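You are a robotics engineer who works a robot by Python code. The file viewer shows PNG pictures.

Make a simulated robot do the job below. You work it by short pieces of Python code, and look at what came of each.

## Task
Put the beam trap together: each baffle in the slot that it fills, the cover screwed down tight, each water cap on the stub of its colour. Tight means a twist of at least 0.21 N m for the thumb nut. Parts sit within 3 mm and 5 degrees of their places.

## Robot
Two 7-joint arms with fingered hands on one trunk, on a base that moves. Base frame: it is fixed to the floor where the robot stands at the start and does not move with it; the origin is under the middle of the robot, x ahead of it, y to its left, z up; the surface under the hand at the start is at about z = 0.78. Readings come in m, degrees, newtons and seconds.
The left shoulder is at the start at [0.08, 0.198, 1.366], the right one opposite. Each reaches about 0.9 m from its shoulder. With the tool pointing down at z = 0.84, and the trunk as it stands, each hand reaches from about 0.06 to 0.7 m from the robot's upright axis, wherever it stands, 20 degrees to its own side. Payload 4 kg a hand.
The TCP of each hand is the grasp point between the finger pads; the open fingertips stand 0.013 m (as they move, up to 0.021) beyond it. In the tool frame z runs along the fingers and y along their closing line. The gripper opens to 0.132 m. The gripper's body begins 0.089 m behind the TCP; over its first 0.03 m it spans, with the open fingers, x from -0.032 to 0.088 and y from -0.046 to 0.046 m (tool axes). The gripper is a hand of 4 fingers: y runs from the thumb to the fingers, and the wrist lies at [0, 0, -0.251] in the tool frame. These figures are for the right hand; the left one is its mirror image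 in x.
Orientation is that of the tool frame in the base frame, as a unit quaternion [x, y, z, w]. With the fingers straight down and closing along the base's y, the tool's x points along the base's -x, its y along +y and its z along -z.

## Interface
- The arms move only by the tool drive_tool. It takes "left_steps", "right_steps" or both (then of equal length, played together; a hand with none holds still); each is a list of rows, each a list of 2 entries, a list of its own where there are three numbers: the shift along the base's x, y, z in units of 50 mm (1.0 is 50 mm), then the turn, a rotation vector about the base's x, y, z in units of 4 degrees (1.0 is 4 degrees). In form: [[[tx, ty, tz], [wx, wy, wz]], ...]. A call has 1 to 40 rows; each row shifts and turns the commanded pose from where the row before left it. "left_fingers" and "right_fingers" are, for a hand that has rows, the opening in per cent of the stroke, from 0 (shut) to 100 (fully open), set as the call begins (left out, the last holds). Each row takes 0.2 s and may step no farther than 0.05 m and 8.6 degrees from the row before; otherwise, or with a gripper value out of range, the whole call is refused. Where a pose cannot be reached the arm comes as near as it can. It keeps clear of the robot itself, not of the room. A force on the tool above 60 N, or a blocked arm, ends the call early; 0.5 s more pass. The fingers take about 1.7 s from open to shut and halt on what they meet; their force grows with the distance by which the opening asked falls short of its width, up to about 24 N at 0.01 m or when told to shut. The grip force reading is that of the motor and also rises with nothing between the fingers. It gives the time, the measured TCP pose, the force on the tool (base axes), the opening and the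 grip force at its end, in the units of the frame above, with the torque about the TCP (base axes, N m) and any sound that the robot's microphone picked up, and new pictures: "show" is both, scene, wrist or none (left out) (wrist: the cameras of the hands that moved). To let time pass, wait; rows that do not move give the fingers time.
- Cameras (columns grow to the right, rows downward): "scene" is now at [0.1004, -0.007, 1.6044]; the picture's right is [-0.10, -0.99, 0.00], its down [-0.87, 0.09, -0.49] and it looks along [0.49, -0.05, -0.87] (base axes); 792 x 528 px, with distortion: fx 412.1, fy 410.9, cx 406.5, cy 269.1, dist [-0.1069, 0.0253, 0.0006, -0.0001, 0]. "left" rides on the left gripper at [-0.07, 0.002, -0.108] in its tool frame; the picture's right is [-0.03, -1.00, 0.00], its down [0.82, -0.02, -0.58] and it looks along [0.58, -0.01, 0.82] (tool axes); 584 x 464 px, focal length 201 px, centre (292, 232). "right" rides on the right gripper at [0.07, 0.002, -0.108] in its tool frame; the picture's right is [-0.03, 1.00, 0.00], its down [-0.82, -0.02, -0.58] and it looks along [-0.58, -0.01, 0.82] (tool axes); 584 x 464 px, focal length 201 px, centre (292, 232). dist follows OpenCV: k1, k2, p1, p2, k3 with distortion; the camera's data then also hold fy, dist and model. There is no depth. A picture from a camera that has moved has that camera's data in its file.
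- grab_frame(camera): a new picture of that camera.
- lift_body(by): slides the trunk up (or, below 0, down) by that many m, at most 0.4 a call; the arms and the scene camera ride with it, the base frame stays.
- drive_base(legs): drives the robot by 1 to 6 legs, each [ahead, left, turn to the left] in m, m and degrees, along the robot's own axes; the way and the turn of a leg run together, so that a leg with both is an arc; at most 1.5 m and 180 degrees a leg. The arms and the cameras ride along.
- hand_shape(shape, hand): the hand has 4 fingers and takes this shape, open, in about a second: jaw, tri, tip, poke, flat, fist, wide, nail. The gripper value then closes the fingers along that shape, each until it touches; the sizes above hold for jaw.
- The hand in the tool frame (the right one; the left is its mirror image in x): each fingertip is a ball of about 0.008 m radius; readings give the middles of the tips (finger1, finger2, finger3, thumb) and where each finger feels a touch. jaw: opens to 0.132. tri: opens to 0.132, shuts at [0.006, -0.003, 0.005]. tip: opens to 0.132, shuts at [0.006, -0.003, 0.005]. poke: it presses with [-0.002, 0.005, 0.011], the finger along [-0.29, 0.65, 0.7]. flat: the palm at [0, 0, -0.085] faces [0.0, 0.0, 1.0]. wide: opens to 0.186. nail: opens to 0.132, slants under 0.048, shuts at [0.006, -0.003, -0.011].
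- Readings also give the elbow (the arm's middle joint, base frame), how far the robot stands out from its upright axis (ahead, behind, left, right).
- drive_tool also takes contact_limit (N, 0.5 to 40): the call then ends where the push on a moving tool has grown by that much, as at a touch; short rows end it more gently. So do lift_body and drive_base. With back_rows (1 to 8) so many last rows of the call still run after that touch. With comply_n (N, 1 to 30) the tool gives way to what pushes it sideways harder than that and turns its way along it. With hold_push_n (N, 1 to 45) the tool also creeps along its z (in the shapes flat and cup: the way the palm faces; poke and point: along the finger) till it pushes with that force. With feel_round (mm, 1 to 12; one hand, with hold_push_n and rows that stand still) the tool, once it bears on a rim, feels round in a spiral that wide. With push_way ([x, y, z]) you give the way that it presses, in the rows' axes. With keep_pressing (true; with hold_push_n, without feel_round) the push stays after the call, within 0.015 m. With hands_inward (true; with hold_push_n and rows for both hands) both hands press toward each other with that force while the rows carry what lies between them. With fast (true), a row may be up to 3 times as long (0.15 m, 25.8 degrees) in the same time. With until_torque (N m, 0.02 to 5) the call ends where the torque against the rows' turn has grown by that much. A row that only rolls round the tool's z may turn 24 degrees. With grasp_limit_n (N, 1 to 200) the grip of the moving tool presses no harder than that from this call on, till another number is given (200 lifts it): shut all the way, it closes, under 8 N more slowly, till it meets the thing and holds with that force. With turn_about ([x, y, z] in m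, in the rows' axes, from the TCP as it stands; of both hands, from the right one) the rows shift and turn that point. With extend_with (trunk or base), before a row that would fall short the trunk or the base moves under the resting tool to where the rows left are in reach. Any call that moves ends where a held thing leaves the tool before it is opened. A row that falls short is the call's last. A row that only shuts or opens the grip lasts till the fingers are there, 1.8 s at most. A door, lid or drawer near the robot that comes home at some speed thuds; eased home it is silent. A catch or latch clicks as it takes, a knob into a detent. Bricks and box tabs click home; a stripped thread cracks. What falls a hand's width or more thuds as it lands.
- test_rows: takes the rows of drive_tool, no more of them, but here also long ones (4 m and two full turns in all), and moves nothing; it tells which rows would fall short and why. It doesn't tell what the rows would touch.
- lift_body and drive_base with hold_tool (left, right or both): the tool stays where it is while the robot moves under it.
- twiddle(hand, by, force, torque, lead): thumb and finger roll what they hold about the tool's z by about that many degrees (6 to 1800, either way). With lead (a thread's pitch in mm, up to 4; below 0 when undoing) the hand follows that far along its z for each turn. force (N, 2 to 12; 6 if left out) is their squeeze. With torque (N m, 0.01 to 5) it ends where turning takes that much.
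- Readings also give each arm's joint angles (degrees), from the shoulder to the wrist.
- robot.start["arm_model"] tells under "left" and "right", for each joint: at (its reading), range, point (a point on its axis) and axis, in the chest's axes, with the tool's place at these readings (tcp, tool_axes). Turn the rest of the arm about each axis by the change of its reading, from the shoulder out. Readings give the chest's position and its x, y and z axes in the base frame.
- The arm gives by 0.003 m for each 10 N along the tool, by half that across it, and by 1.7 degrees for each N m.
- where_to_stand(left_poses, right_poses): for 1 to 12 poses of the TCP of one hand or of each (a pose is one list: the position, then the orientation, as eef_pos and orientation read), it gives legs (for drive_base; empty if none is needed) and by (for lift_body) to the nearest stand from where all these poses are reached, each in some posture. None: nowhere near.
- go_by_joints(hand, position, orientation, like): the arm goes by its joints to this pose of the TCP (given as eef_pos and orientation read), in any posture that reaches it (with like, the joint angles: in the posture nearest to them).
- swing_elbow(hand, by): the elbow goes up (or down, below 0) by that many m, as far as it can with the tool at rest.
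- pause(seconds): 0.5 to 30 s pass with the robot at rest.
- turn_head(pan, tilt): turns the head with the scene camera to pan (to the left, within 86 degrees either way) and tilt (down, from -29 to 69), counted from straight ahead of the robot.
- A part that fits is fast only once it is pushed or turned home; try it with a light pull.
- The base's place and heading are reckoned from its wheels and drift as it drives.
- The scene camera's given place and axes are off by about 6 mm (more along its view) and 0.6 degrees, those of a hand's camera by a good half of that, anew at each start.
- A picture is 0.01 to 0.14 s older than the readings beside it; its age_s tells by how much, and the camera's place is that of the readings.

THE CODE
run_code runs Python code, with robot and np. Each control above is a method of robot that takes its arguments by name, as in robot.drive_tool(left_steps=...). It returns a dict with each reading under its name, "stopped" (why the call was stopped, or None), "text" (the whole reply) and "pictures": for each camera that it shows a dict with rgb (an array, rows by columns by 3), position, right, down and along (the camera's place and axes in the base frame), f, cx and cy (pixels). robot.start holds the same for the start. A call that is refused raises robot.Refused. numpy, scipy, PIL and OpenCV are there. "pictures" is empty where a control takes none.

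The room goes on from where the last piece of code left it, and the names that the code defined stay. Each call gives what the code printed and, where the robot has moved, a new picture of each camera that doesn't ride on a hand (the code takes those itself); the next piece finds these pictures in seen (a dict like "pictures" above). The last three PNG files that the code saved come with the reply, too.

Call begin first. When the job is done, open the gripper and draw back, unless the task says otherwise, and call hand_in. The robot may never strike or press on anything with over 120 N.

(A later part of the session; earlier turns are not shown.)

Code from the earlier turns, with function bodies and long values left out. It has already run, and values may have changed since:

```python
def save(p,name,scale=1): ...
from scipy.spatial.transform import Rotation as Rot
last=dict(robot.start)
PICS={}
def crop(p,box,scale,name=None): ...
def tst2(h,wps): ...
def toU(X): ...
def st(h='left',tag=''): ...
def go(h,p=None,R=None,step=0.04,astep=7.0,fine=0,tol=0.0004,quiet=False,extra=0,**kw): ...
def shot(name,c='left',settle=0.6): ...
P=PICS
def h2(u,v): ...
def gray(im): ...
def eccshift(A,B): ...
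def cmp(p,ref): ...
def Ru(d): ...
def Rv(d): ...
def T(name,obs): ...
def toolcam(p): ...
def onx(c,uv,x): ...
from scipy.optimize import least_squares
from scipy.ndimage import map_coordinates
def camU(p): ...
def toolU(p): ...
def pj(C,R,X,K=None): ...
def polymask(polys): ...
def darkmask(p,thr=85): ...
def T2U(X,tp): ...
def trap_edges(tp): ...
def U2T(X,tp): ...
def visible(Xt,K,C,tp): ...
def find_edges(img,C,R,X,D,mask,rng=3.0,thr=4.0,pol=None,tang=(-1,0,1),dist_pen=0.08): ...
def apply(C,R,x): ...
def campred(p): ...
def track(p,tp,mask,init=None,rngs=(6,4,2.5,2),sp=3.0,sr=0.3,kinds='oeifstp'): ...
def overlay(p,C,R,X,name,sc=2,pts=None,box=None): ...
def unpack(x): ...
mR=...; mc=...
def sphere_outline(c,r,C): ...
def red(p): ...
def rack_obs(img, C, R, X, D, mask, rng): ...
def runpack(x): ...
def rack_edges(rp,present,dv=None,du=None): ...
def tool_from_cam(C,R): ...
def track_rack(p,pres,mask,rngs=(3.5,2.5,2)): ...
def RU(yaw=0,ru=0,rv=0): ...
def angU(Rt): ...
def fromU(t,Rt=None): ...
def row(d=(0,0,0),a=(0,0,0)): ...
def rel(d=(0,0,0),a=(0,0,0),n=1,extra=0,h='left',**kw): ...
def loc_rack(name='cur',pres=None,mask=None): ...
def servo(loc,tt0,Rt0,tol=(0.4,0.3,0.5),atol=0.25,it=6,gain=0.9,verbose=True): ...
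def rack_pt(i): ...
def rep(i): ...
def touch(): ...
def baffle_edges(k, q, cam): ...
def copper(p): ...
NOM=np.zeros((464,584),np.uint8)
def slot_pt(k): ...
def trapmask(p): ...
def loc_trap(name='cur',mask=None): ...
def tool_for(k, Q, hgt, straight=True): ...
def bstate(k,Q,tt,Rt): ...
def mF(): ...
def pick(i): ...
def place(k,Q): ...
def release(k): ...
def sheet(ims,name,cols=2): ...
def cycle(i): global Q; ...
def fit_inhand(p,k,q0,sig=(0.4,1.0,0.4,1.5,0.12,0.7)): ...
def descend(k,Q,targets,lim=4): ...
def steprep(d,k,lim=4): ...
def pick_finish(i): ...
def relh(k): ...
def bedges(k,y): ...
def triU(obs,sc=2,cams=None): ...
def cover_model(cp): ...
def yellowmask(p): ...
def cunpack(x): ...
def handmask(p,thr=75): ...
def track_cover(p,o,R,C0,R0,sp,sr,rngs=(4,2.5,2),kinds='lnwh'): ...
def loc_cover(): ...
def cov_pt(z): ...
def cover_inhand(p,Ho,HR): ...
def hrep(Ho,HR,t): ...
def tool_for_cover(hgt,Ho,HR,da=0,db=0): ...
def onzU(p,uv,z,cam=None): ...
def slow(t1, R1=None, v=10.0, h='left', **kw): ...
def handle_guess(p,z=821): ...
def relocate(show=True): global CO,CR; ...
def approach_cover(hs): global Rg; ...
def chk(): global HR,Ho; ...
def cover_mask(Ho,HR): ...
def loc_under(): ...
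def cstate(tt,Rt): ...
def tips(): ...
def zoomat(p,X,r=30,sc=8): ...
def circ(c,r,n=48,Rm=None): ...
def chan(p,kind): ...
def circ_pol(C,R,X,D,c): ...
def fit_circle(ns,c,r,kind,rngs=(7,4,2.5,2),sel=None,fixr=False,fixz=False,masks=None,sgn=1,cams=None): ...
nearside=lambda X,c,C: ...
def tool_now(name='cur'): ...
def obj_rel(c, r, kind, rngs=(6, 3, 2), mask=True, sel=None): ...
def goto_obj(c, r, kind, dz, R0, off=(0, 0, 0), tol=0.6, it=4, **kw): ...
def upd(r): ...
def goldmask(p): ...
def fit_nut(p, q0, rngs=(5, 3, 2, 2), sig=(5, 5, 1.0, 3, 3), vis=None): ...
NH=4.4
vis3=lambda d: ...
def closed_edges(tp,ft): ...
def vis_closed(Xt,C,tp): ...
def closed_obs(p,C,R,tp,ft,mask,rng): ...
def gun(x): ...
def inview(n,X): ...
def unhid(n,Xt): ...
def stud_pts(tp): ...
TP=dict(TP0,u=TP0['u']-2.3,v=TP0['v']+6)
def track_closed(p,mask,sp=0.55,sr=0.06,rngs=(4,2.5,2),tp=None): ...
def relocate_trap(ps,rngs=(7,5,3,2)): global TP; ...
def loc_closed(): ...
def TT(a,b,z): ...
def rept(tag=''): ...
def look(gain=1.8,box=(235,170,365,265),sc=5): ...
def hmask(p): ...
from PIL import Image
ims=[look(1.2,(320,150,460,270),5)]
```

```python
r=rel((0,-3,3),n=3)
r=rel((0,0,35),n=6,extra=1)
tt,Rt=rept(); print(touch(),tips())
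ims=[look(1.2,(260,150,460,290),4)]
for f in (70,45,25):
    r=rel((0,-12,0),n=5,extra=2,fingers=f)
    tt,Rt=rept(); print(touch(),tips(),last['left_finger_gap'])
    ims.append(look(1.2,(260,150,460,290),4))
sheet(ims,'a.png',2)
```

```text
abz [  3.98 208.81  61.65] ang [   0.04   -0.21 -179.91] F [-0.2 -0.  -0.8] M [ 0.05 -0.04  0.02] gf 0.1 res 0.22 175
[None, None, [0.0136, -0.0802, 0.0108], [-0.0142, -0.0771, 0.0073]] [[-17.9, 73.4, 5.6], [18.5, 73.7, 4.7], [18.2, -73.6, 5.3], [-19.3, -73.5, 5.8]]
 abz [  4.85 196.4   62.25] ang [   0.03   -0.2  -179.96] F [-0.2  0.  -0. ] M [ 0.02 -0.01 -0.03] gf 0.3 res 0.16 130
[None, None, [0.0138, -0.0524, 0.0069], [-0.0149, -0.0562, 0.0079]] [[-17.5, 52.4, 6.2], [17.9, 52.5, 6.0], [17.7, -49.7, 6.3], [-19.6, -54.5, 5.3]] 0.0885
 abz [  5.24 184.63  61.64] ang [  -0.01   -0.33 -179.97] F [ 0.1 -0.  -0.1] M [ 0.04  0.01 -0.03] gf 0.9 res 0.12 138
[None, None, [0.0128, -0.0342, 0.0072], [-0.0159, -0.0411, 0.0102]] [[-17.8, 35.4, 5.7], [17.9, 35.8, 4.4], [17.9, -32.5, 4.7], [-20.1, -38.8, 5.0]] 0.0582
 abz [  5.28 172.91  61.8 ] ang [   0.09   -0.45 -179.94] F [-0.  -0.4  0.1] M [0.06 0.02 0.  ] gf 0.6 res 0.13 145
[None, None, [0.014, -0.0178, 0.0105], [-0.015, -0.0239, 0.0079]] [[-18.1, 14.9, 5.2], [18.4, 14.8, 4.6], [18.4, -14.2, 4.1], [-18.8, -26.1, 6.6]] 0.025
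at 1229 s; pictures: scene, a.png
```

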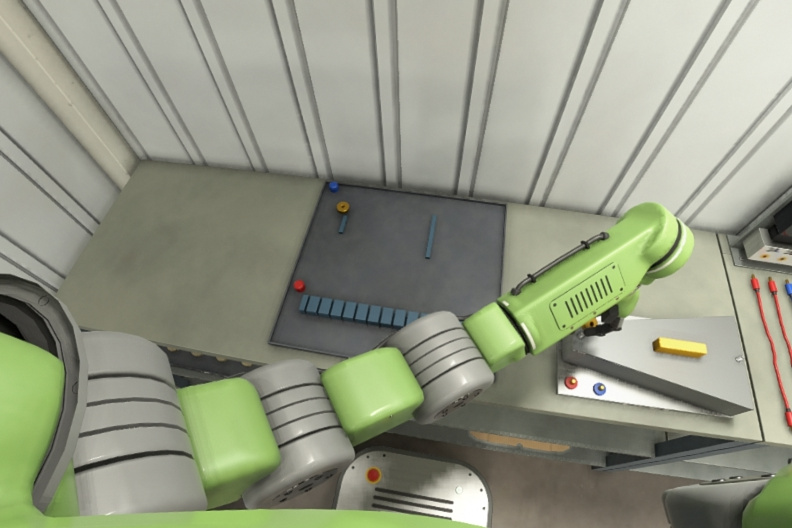

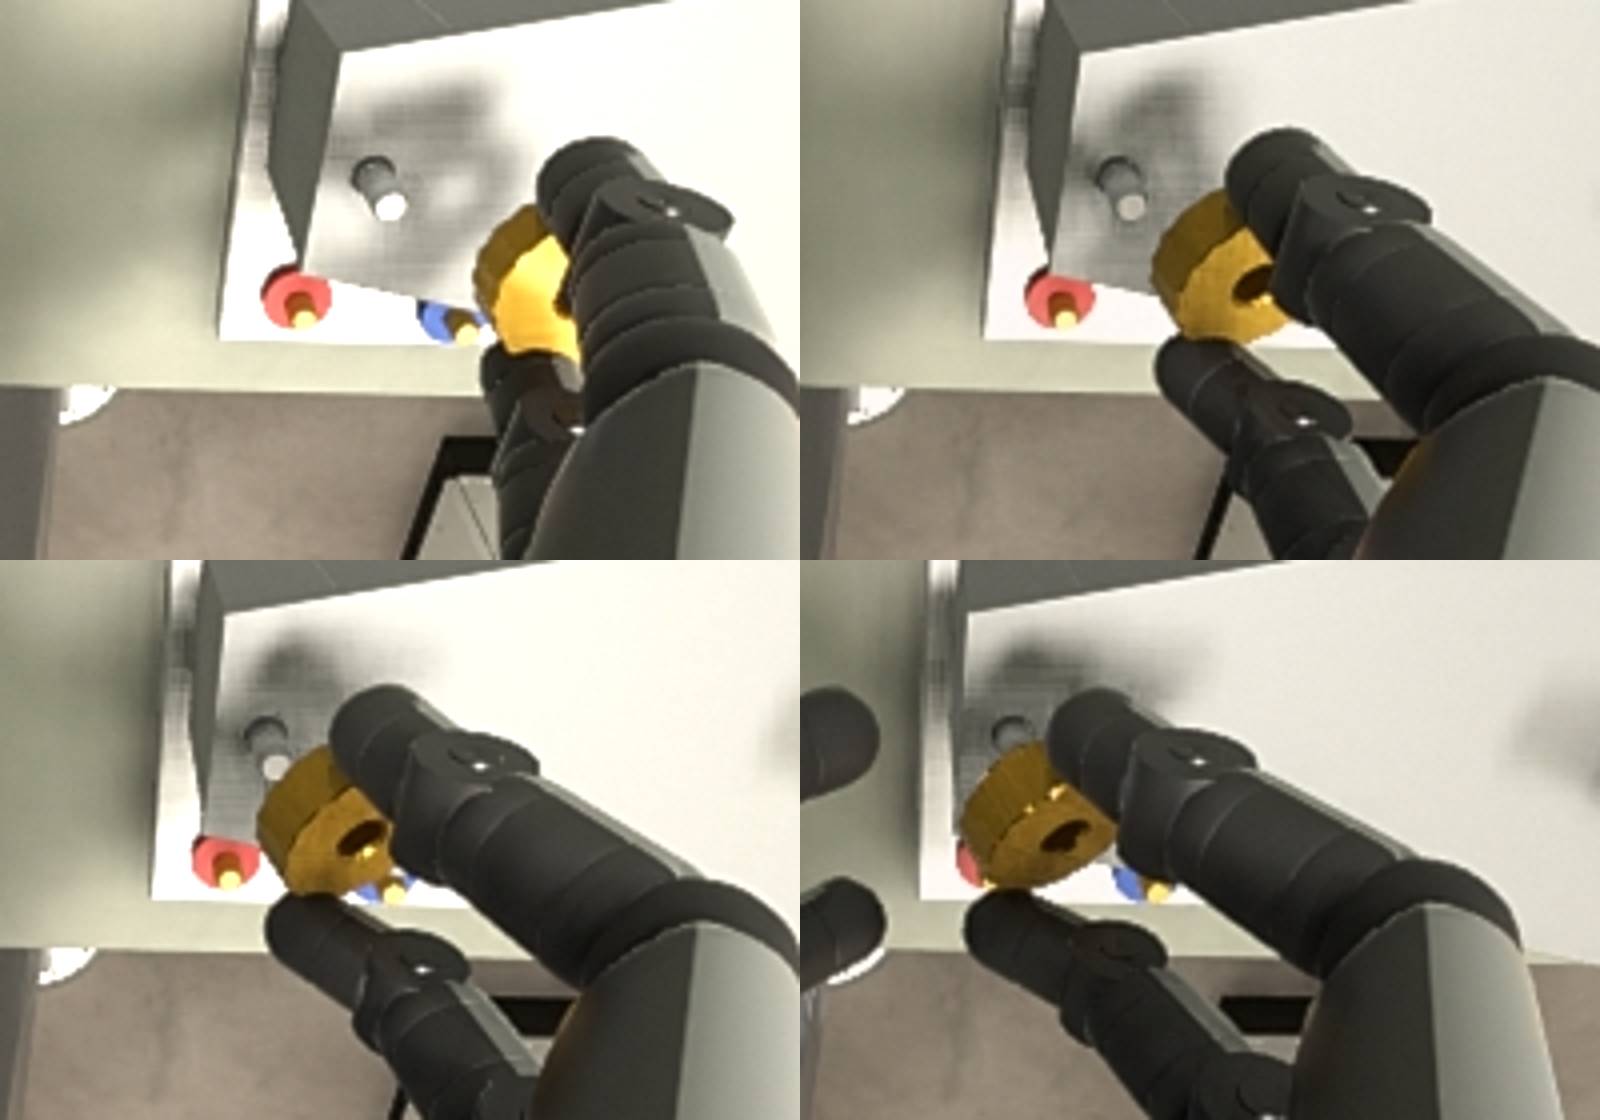

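```python
r=rel((-5,-34,0),n=10)
r=rel((0,0,-30),n=10,contact_limit=2,extra=2)
tt,Rt=rept(); print(touch(),tips(),last['left_finger_gap'])
p=P['cur']
print('NH',NH)
best=None
for tx in (-45,-30,30,45):
    try:
        q_,X,res,N=fit_nut(p,[0,-24,1,tx,0],rngs=(6,4,3,2),sig=(5,5,4,20,15))
        print(tx,np.round(q_,1),res,N)
        if best is None or N>best[2]: best=(q_,X,N)
    except Exception as e: print(e)
Rm=Rot.from_rotvec([best[0][3],best[0][4],0],degrees=True).as_matrix()
X=np.vstack([circ(best[0][:3],15,36,Rm)[0],circ(best[0][:3],NH,12,Rm)[0],circ(best[0][:3]+Rm@[0,0,9],15,36,Rm)[0]])
p2=dict(p);p2['rgb']=np.clip(p['rgb']*1.5,0,255)
overlay(p2,mc,mR,X,'a.png',9,box=(260,165,380,265));
```

```text
abz [  0.38 138.72  31.75] ang [   0.04   -0.31 -179.96] F [ 0.1 -0.  -0.1] M [ 0.05 -0.01  0.  ] gf 0.1 res 0.07 124
[None, None, [0.0132, -0.0178, 0.0107], [-0.0158, -0.0252, 0.0078]] [[-18.1, 14.9, 5.2], [18.4, 14.8, 4.6], [18.4, -14.2, 4.1], [-18.8, -26.1, 6.6]] 0.0249
NH 4.4
-45 [ -1.4 -24.6   2.  -52.2  12.1] 0.52 31
-30 [ -1.1 -21.8   4.  -33.  -15.4] 0.5 44
30 [ -6.  -26.6  -7.6   7.9 -10.7] 0.27 32
45 [  2.5 -23.5   6.5  46.5 -15.3] 0.25 44
at 1234 s; pictures: scene, a.png
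```

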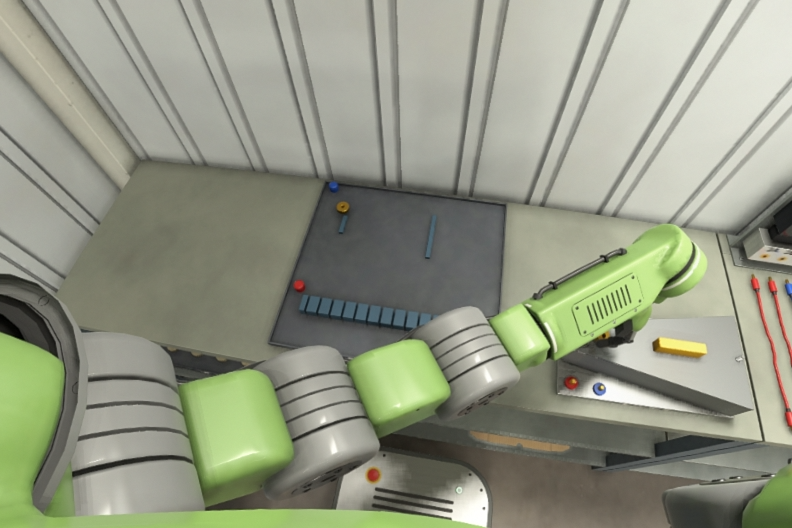

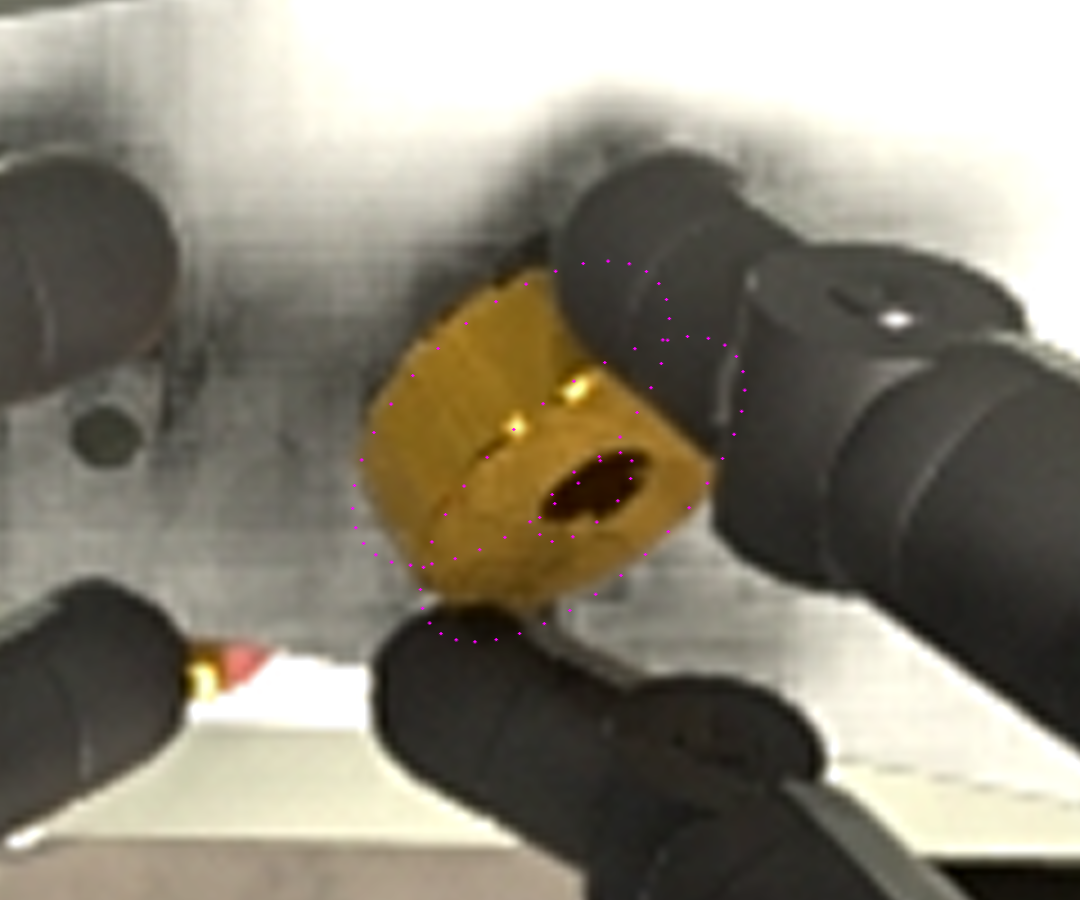

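```python
B=(260,165,380,265)
r=rel((0,-6,0),n=3)
r=rel((0,0,-9),n=9,contact_limit=2,extra=2)
tt,Rt=rept(); print(touch(),tips(),last['left_finger_gap'])
ims=[look(1.5,B,5)]
for k in range(2):
    r=rel((0,4,-0.7),n=4,contact_limit=6,extra=2)
    tt,Rt=rept(); print(touch(),tips(),last['left_finger_gap'])
    ims.append(look(1.5,B,5))
sheet(ims,'a.png',3)
```

```text
>> stopped in row 5 (left hand): the force on the tool changed by as much as was asked; the commanded pose now lies on the row's line, as far along as the tool got
 abz [  0.17 132.1   30.27] ang [   0.02   -0.4  -179.98] F [0.1 0.5 1. ] M [-0.   -0.02  0.  ] gf 0.8 res 0.08 126
[None, None, [0.0139, -0.018, 0.0096], [-0.0156, -0.0254, 0.0081]] [[-18.6, 15.9, 5.1], [17.7, 15.8, 4.7], [18.6, -14.0, 4.2], [-18.8, -26.1, 6.6]] 0.0247
 abz [  0.33 136.51  29.95] ang [   0.12   -0.59 -179.99] F [ 0.1 -0.3  2.6] M [-0.05 -0.01  0.05] gf 0.7 res 0.09 125
[None, None, [0.0133, -0.0176, 0.0102], [-0.0149, -0.0262, 0.0092]] [[-18.6, 15.9, 5.1], [17.7, 15.8, 4.7], [17.8, -14.4, 5.3], [-18.8, -26.1, 6.6]] 0.0248
 abz [  0.51 140.86  28.9 ] ang [   0.01   -0.54 -179.96] F [ 0.8 -0.1  3.1] M [-0.05  0.01  0.  ] gf 0.6 res 0.08 122
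[None, None, [0.0146, -0.0173, 0.0099], [-0.0139, -0.025, 0.0087]] [[-18.6, 15.9, 5.1], [17.7, 15.8, 4.7], [18.4, -14.6, 3.8], [-20.1, -25.2, 5.3]] 0.0247
at 1241 s; pictures: scene, a.png
```

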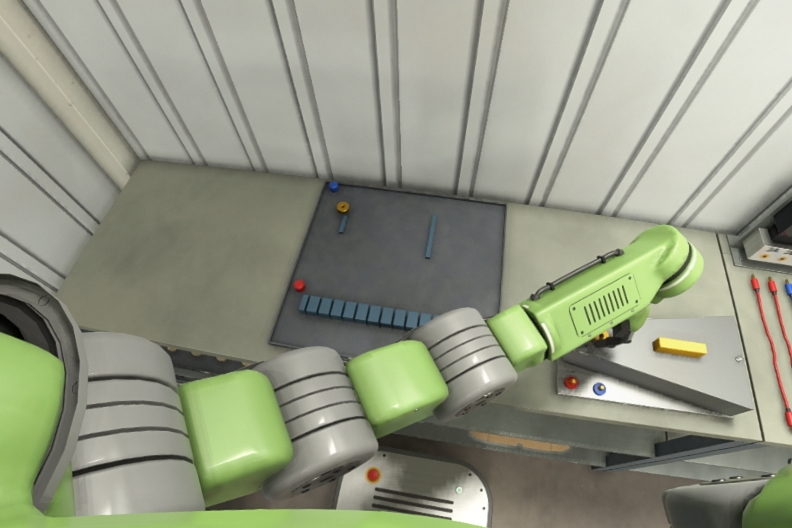

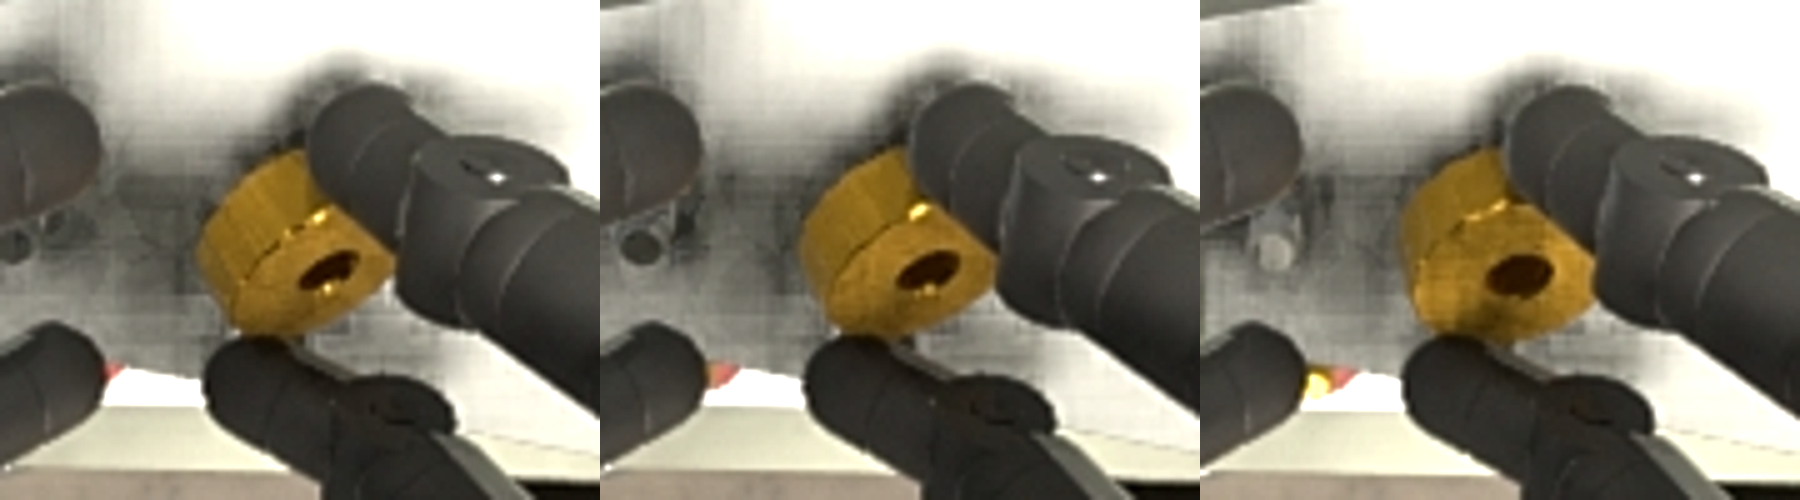

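```python
ims=[]
for k in range(3):
    r=rel((0,2,-1.5),n=3,contact_limit=6,extra=2)
    tt,Rt=rept(); print(touch(),tips(),last['left_finger_gap'])
    ims.append(look(1.5,B,5))
    if mF()[2]>8: break
sheet(ims,'a.png',3)
```

```text
abz [  0.68 144.12  27.48] ang [   0.02   -0.49 -179.91] F [0.5 1.  3.7] M [-0.03  0.08  0.  ] gf 0.6 res 0.09 120
[None, None, [0.0154, -0.0182, 0.0081], [-0.0137, -0.0264, 0.0106]] [[-17.6, 22.3, 6.4], [17.8, 24.4, 5.0], [18.1, -16.2, 2.5], [-19.6, -25.4, 6.2]] 0.0307
 abz [  0.84 145.31  27.25] ang [   0.04   -0.69 -179.93] F [-0.   0.7  4.4] M [-0.11  0.03  0.01] gf 0.8 res 0.09 121
[None, None, [0.0145, -0.0195, 0.0086], [-0.0149, -0.0264, 0.0098]] [[-17.6, 22.3, 6.4], [17.8, 24.4, 5.0], [18.7, -17.1, 4.2], [-19.6, -25.4, 6.2]] 0.0311
 abz [  1.42 147.51  27.1 ] ang [  -0.04   -0.98 -179.98] F [-1.4 -1.1  6.7] M [-0.14  0.1  -0.06] gf 1.3 res 0.09 123
[None, None, [0.0157, -0.0199, 0.0084], [-0.0155, -0.0285, 0.0098]] [[-17.6, 22.3, 6.4], [17.8, 24.4, 5.0], [17.9, -18.1, 4.3], [-19.6, -25.4, 6.2]] 0.0315
at 1247 s; pictures: scene, a.png
```

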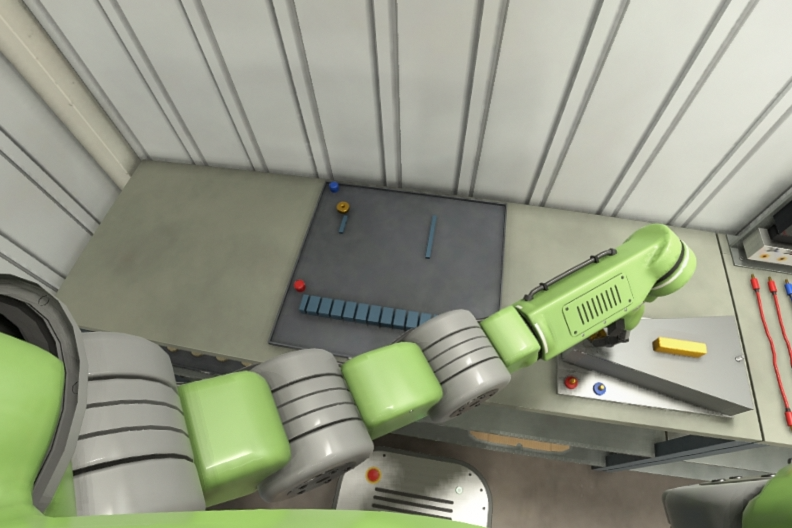

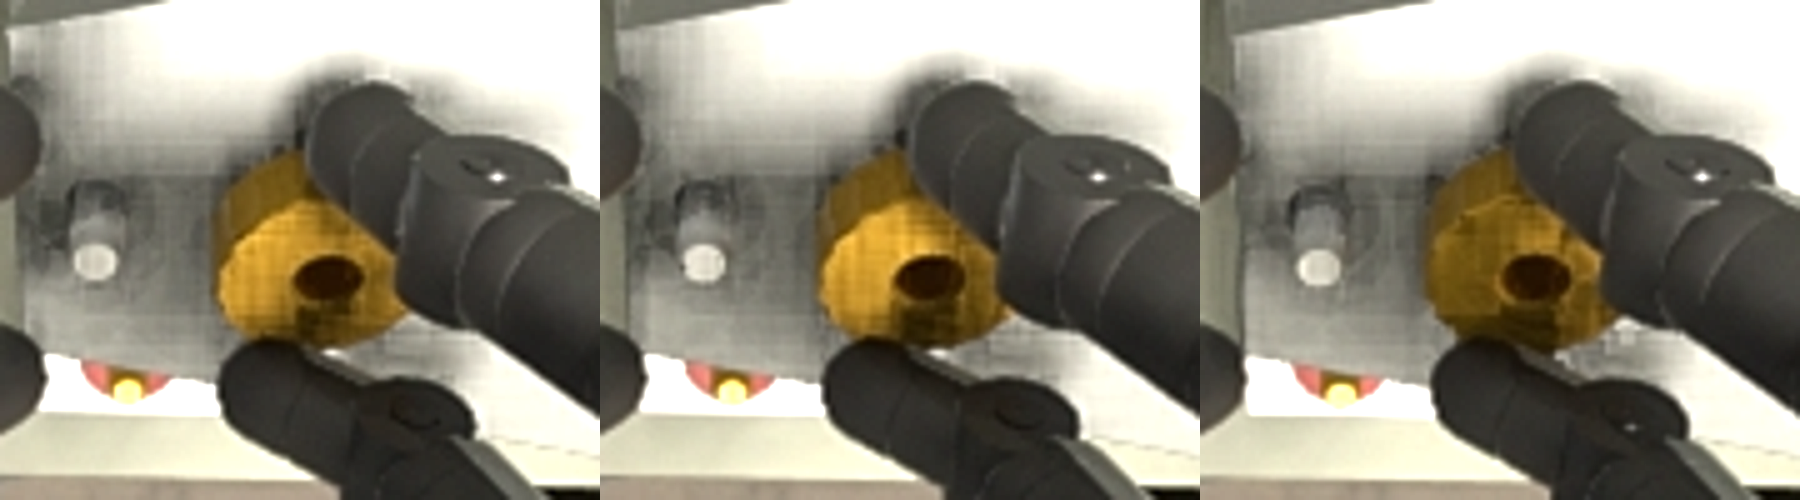

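```python
def nutfit(q0,show=None,sig=(5,5,1.0,3,3),box=(260,165,380,265)):
    p=P['cur']
    q_,X,res,N=fit_nut(p,q0,rngs=(4,3,2,2),sig=sig)
    print('  nut',np.round(q_,2),res,N)
    p2=dict(p);p2['rgb']=np.clip(p['rgb']*1.5,0,255)
    Rm=Rot.from_rotvec([q_[3],q_[4],0],degrees=True).as_matrix()
    im=overlay(p2,mc,mR,np.vstack([X,circ(q_[:3]+Rm@[0,0,9],15,24,Rm)[0]]),None,7,box=box)
    return q_,im
r=rel((0,0,1.2),n=2,extra=2)
tt,Rt=rept(); print(touch(),tips())
q1,i1=nutfit([0,-27,6,0,0])
print('nut in trap',U2T(tt+Rt@q1[:3],TP))
r=rel((0,0,25),n=8,extra=2)
tt,Rt=rept(); print(touch(),tips())
q2,i2=nutfit(q1)
sheet([i1,i2],'a.png')
```

```text
abz [  1.22 147.17  27.07] ang [   0.01   -0.76 -179.93] F [-0.8  0.1  5.1] M [-0.1   0.06  0.01] gf 0.4 res 0.1 122
[None, None, [0.0154, -0.0197, 0.0083], [-0.0156, -0.0274, 0.0101]] [[-17.6, 22.3, 6.4], [17.8, 24.4, 5.0], [17.9, -18.1, 4.3], [-19.6, -25.4, 6.2]]
  nut [  1.31 -24.31   6.62   1.25  -6.22] 0.51 46
nut in trap [  0.0695 122.796   20.6522]
 abz [  0.6  147.99  49.92] ang [   0.     -0.31 -179.94] F [-0.1  0.1  0.2] M [ 0.01 -0.02  0.  ] gf 0.6 res 0.1 140
[None, None, [0.0157, -0.0235, 0.0093], [-0.0142, -0.0291, 0.0121]] [[-17.6, 22.3, 6.4], [17.8, 24.4, 5.0], [18.1, -19.9, 3.4], [-19.4, -27.2, 5.8]]
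  nut [  0.58 -24.54   6.25   4.71  -5.88] 0.3 29
at 1251 s; pictures: scene, a.png
```

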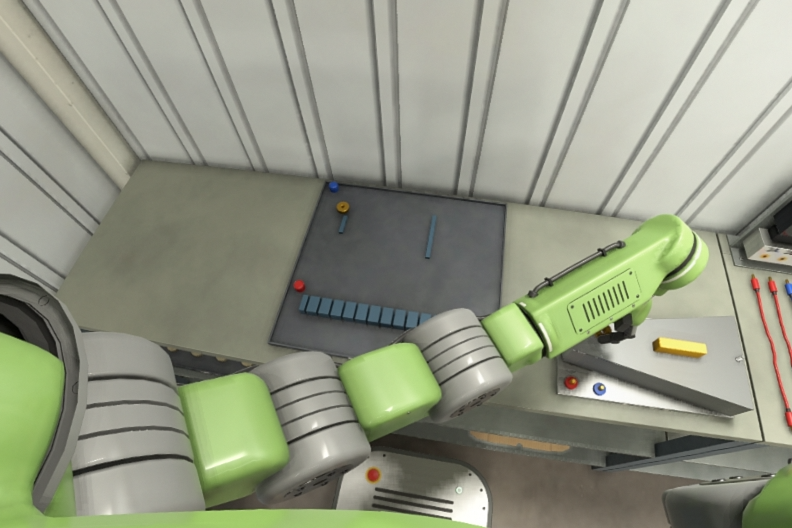

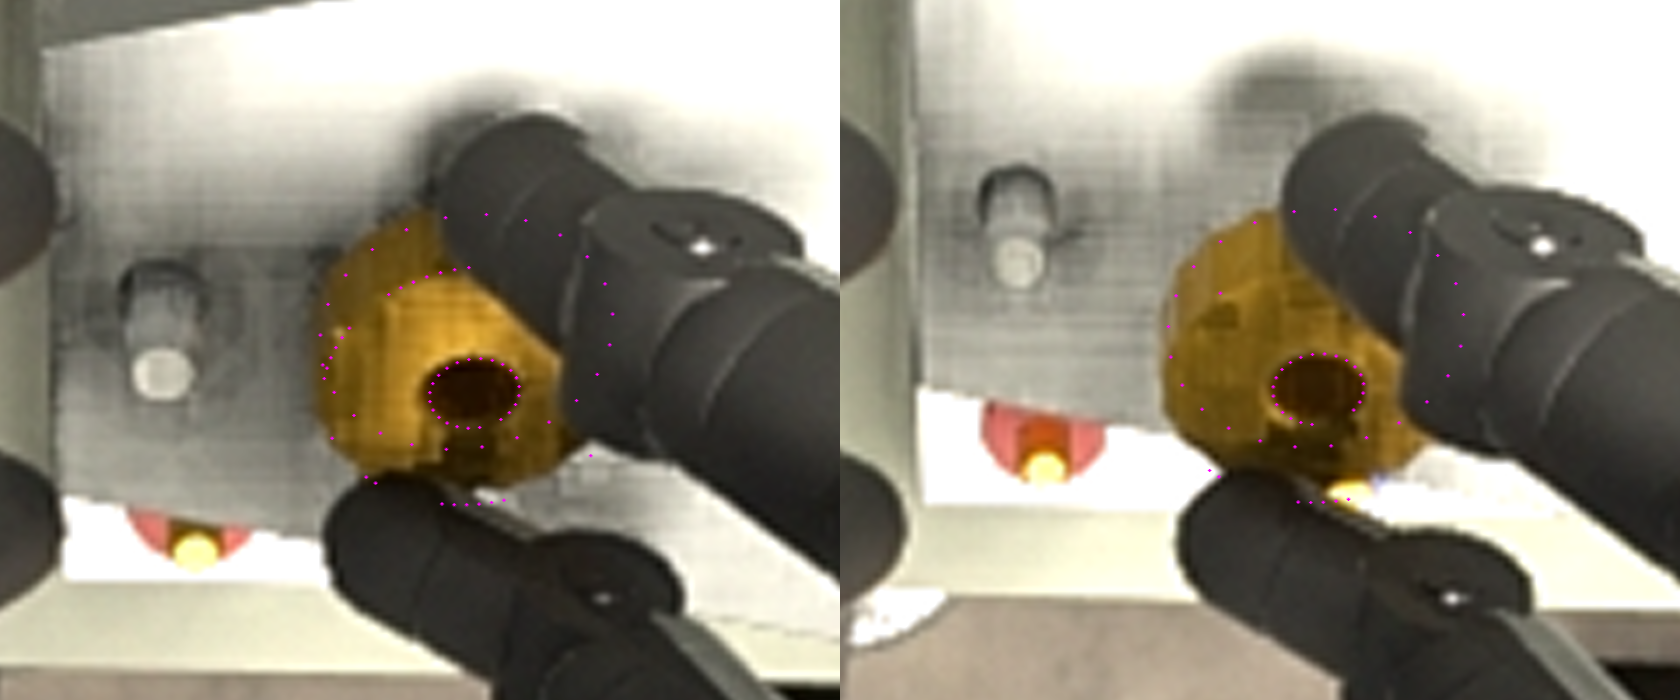

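```python
print(list(PICS.keys())[-60:])
ps=[shot('n%d'%i,settle=0) for i in range(4)]
avg=np.mean([p['rgb'] for p in ps],0)
pa=dict(ps[0]);pa['rgb']=avg
Image.fromarray(np.clip(np.asarray(crop(pa,(290,180,365,250),14)).astype(float)*1.5,0,255).astype(np.uint8)).save('a.png')
```

```text
['I11', 'H7', 'hov4', 'in4', 'I4', 'H8', 'hov8', 'in8', 'I8', 'H9', 'hov13', 'cur2', 'I13', 'H10', 'hov1', 'in1', 'I1', 'H11', 'hov6', 'in6', 'I6', 'H12', 'hov10', 'in10', 'I10', 'H13', 'hov3', 'in3', 'I3', 'V0', 'V1', 'V2', 'V3', 'D0', 'D1', 'D2', 'D3', 'D4', 'D5', 'D6', 'S9', 'E0', 'E1', 'E2', 'G0', 'G1', 'G2', 'G3', 'G4', 'tri35', 'tri22', 'tip35', 'tip22', 'N0', 'N1', 'N2', 'N3', 'N4', 'nutdown', 'nutup']
at 1251 s; pictures: a.png
```

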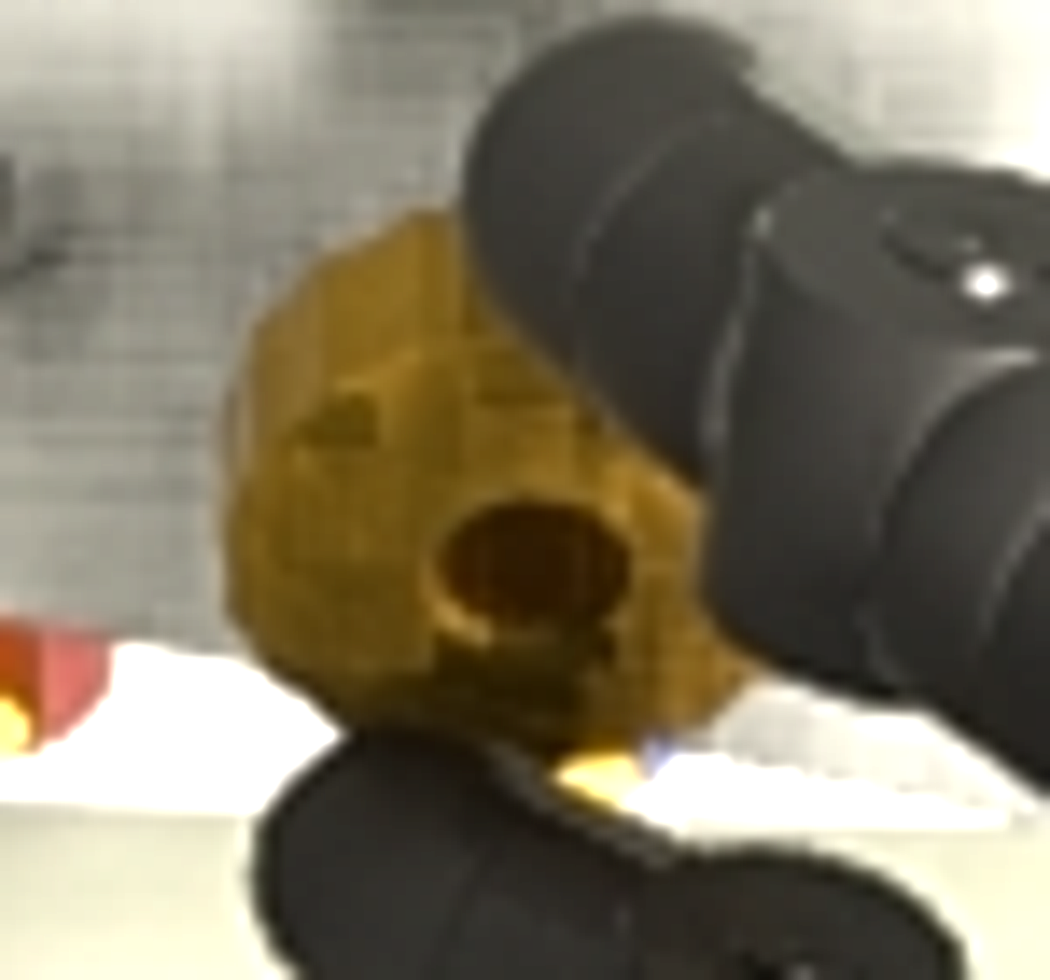

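```python
def nut_sil(p,q0,R=14.9,T=9.5,free=(),sig=(5,5,1.0,15,15),C=None,Rc=None,rngs=(4,3,2,2),show=False,hole=True,box=None):
    # q: top centre + tilts, in a frame whose z runs from the top toward the hub (tool frame)
    C=mc if C is None else C;Rc=mR if Rc is None else Rc
    im=np.asarray(p['rgb']).astype(np.float32);gold=(im[...,0]-im[...,2])/(im[...,0]+im[...,2]+20)*255;gray=im.mean(2)
    mix=im[...,2]
    x=np.r_[q0,R,T].astype(float);x0=x.copy()
    def model(x):
        Rm=Rot.from_rotvec([x[3],x[4],0],degrees=True).as_matrix()
        a,b=circ(x[:3],x[5],96,Rm);c,d=circ(x[:3]+Rm@[0,0,x[6]],x[5],96,Rm);e,f=circ(x[:3],NH,32,Rm)
        return np.vstack([a,c,e]),np.vstack([b,d,f]),Rm
    for rng in rngs:
        X,D,Rm=model(x);nr=(X[:96]-x[:3])/x[5];face=((C-X[:96])*nr).sum(1)/np.linalg.norm(C-X[:96],axis=1)
        pol=np.r_[circ_pol(C,Rc,X[:96],D[:96],x[:3]),circ_pol(C,Rc,X[96:192],D[96:192],x[:3]+Rm@[0,0,x[6]]),-circ_pol(C,Rc,X[192:],D[192:],x[:3])]
        m,n,ok,g=find_edges(mix,C,Rc,X,D,NOM,rng,thr=5,pol=-pol,tang=(-.5,0,.5))
        m2,n2,ok2,g2=find_edges(im[...,0],C,Rc,X,D,NOM,rng,thr=8,pol=pol,tang=(-.5,0,.5))
        m[192:]=m2[192:];ok[192:]=ok2[192:]&hole
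        ok[:96]&=face<-0.03;ok[96:192]&=face>0.03
        ins=m+n*pol[:,None]*2;out=m-n*pol[:,None]*2
        gi=map_coordinates(gold,[ins[:,1],ins[:,0]],order=1);go_=map_coordinates(gold,[out[:,1],out[:,0]],order=1);bo=map_coordinates(mix,[out[:,1],out[:,0]],order=1)
        ok[:192]&=((gi>70)&(go_<50)&(bo>48))[:192]
        w=np.r_[np.ones(192),0.6*np.ones(32)]
        def f(x):
            r=((pj(C,Rc,model(x)[0][ok])[0]-m[ok])*n[ok]).sum(1);sc=rng/4
            return np.r_[w[ok]*np.sign(r)*sc*np.sqrt(np.log1p((r/sc)**2))/0.5,(x-x0)/np.r_[sig,3 if 'R' in free else 1e-3,3 if 'T' in free else 1e-3]]
        s=least_squares(f,x);x=s.x
    sd=np.sqrt(np.diag(np.linalg.inv(s.jac.T@s.jac)))
    X=model(x)[0];r=((pj(C,Rc,X[ok])[0]-m[ok])*n[ok]).sum(1)
    print('  nut',np.round(x,2),'sd',np.round(sd[:5],1),'res',round(float(np.median(abs(r))),2),ok[:96].sum(),ok[96:192].sum(),ok[192:].sum())
    if show:
        c=pj(C,Rc,x[None,:3])[0][0].astype(int);box=(c[0]-36,c[1]-40,c[0]+36,c[1]+28)
        p2=dict(p);p2['rgb']=np.clip(np.asarray(p['rgb']).astype(float)*1.5,0,255)
        return x,overlay(p2,C,Rc,X[::2],None,8,pts=m[ok],box=box)
    return x
ims=[]
for nme in ['N0','N1','N2','N3','N4']:
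    p=PICS[nme];tt_,Rt_=toolU(p);print(nme,np.round(tt_,1),np.round(angU(Rt_),1))
x,im=nut_sil(pa,[0.6,-24.5,6.3,3,-10],show=True);ims.append(im)
x,im=nut_sil(pa,[0.6,-24.5,6.3,3,-10],free=('T',),show=True);ims.append(im)
sheet(ims,'a.png')
sheet([crop(PICS[n],(142,82,442,322),2) for n in ['N0','N1','N2','N3','N4','nutdown']],'b.png',3)
```

```text
N0 [640.2 249.5 901.1] [-0.2  0.2 -0.1]
N1 [626.4 274.2 844.4] [-0.  -0.1 -0.1]
N2 [544.4 287.2 850.4] [-0.   0.1 -0.2]
N3 [544.9 198.6 849.2] [-0.  -0.  -0.1]
N4 [687.7 199.7 850.1] [ -0.  -10.1   0.4]
  nut [ -0.25 -24.03   5.52   2.81 -12.14  14.9    9.5 ] sd [0.4 0.1 0.7 1.2 1.4] res 0.19 20 17 29
  nut [  0.03 -24.13   5.84   2.69 -12.27  14.9    9.82] sd [0.6 0.2 0.8 1.2 1.4] res 0.18 20 17 29
at 1251 s; pictures: a.png, b.png
```

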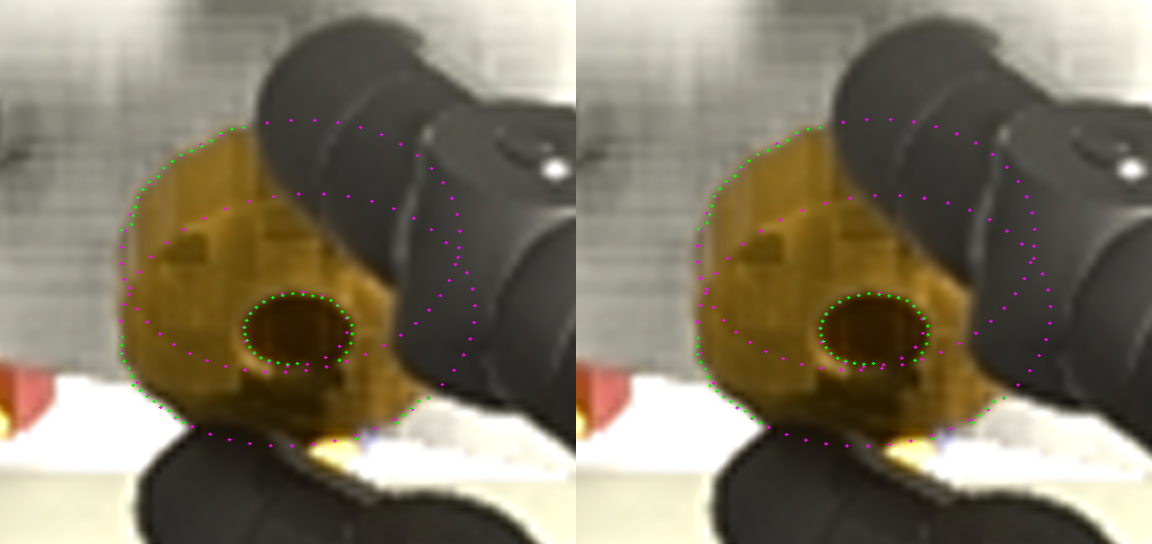

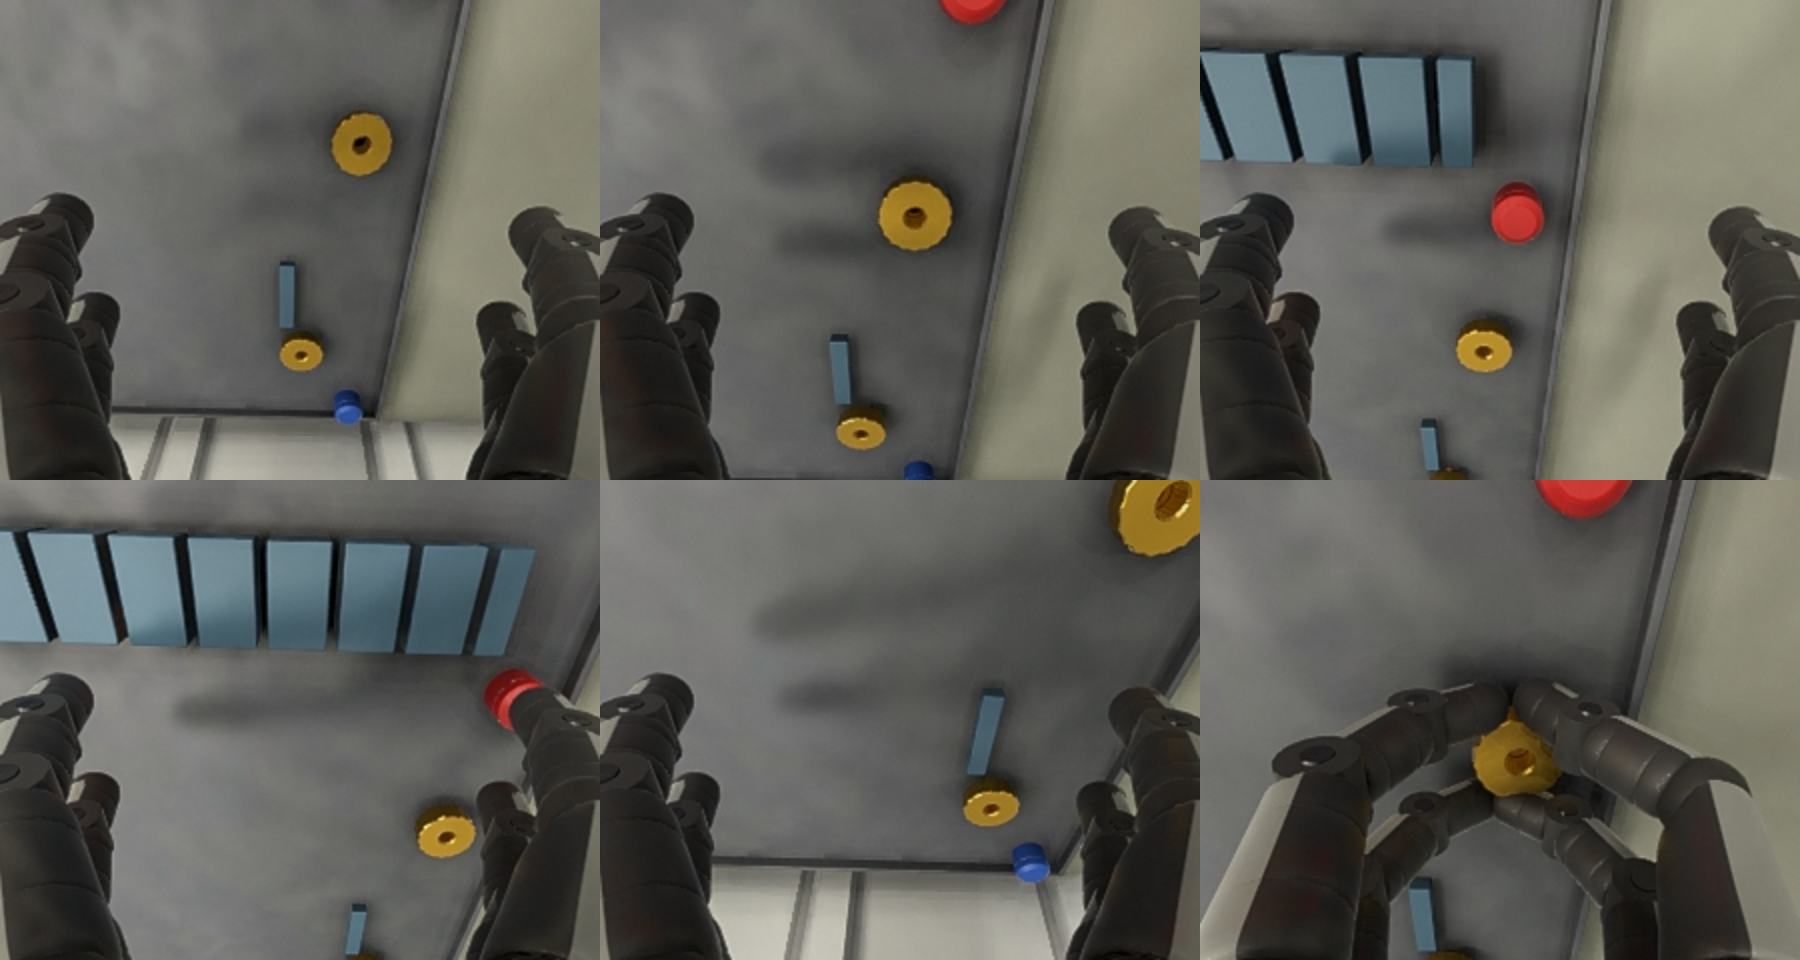

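```python
QN=np.array([0.0,-24.1,5.8,2.7,-11.5])
def nutpose(Xtop,yaw,q=None):
    q=QN if q is None else q
    Rm=Rot.from_rotvec([q[3],q[4],0],degrees=True).as_matrix();R=RU(yaw)@Rm.T
    return np.array(Xtop)-R@q[:3],R
r=rel((0,0,75),n=10,extra=1)
upd(robot.lift_body(by=-0.06)); st(); print(last['chest position'],touch(),last['left_joint angles'],last['right_eef_pos'])
seq=[fromU(*nutpose(TT(0,154,60),y)) for y in (-180,-120,-60,0,45)]+[fromU(*nutpose(TT(0,154,34),y)) for y in (45,0,-45,-90,-135,-180,-225,-255)]
print(tst2('left',seq))
```

```text
 left t 1254.5 uvz [ 496.1 -280.4  917.3] rot [   0.16   -0.2  -179.75] F [ 0.2 -0.6 -1.1] M [ 0.03  0.04 -0.04] gap 0.0315 gf 0.7 stop None
[0.0838, -0.0015, 1.2751] [None, None, [0.0147, -0.0234, 0.0091], [-0.0153, -0.0297, 0.0121]] [-54.0, 35.2, 34.3, 37.9, 128.6, 136.5, -87.4] [0.3975, -0.6052, 0.8461]
26 every row is in reach
at 1255 s; pictures: scene
```

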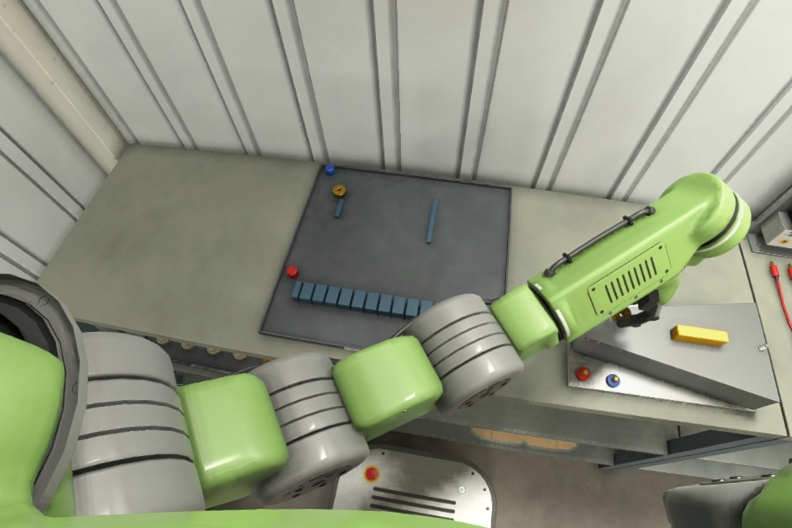

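```python
for y in (-180,-135,-90,-45,0,45):
    go('left',*fromU(*nutpose(TT(0,154,56),y)),astep=6,quiet=True)
print(last['left_joint angles'],touch(),tips())
tt,Rt=rept()
def avgshot(n=3):
    ps=[shot('cur',settle=0.6 if i==0 else 0) for i in range(n)];p=dict(ps[0]);p['rgb']=np.mean([x['rgb'] for x in ps],0);return p
pa=avgshot()
x,im=nut_sil(pa,QN,T=9.8,show=True)
Image.fromarray(im).save('a.png'); save(pa,'b.png',2)
```

```text
[-58.4, 51.2, 2.8, 54.4, 114.9, 138.5, 136.5] [None, None, [0.0149, -0.0238, 0.0107], [-0.0145, -0.0291, 0.0116]] [[-17.6, 22.3, 6.4], [17.8, 24.4, 5.0], [18.1, -21.0, 4.8], [-18.7, -26.4, 5.9]]
 abz [ 18.28 135.17  62.48] ang [  2.07 -11.77  44.61] F [ 0.  -0.2 -0.7] M [-0.02 -0.03 -0.02] gf 0.5 res 0.34 123
  nut [  0.28 -24.15   6.41   4.34 -12.87  14.9    9.8 ] sd [0.5 0.2 0.8 1.3 1.2] res 0.17 28 17 24
at 1267 s; pictures: scene, a.png, b.png
```

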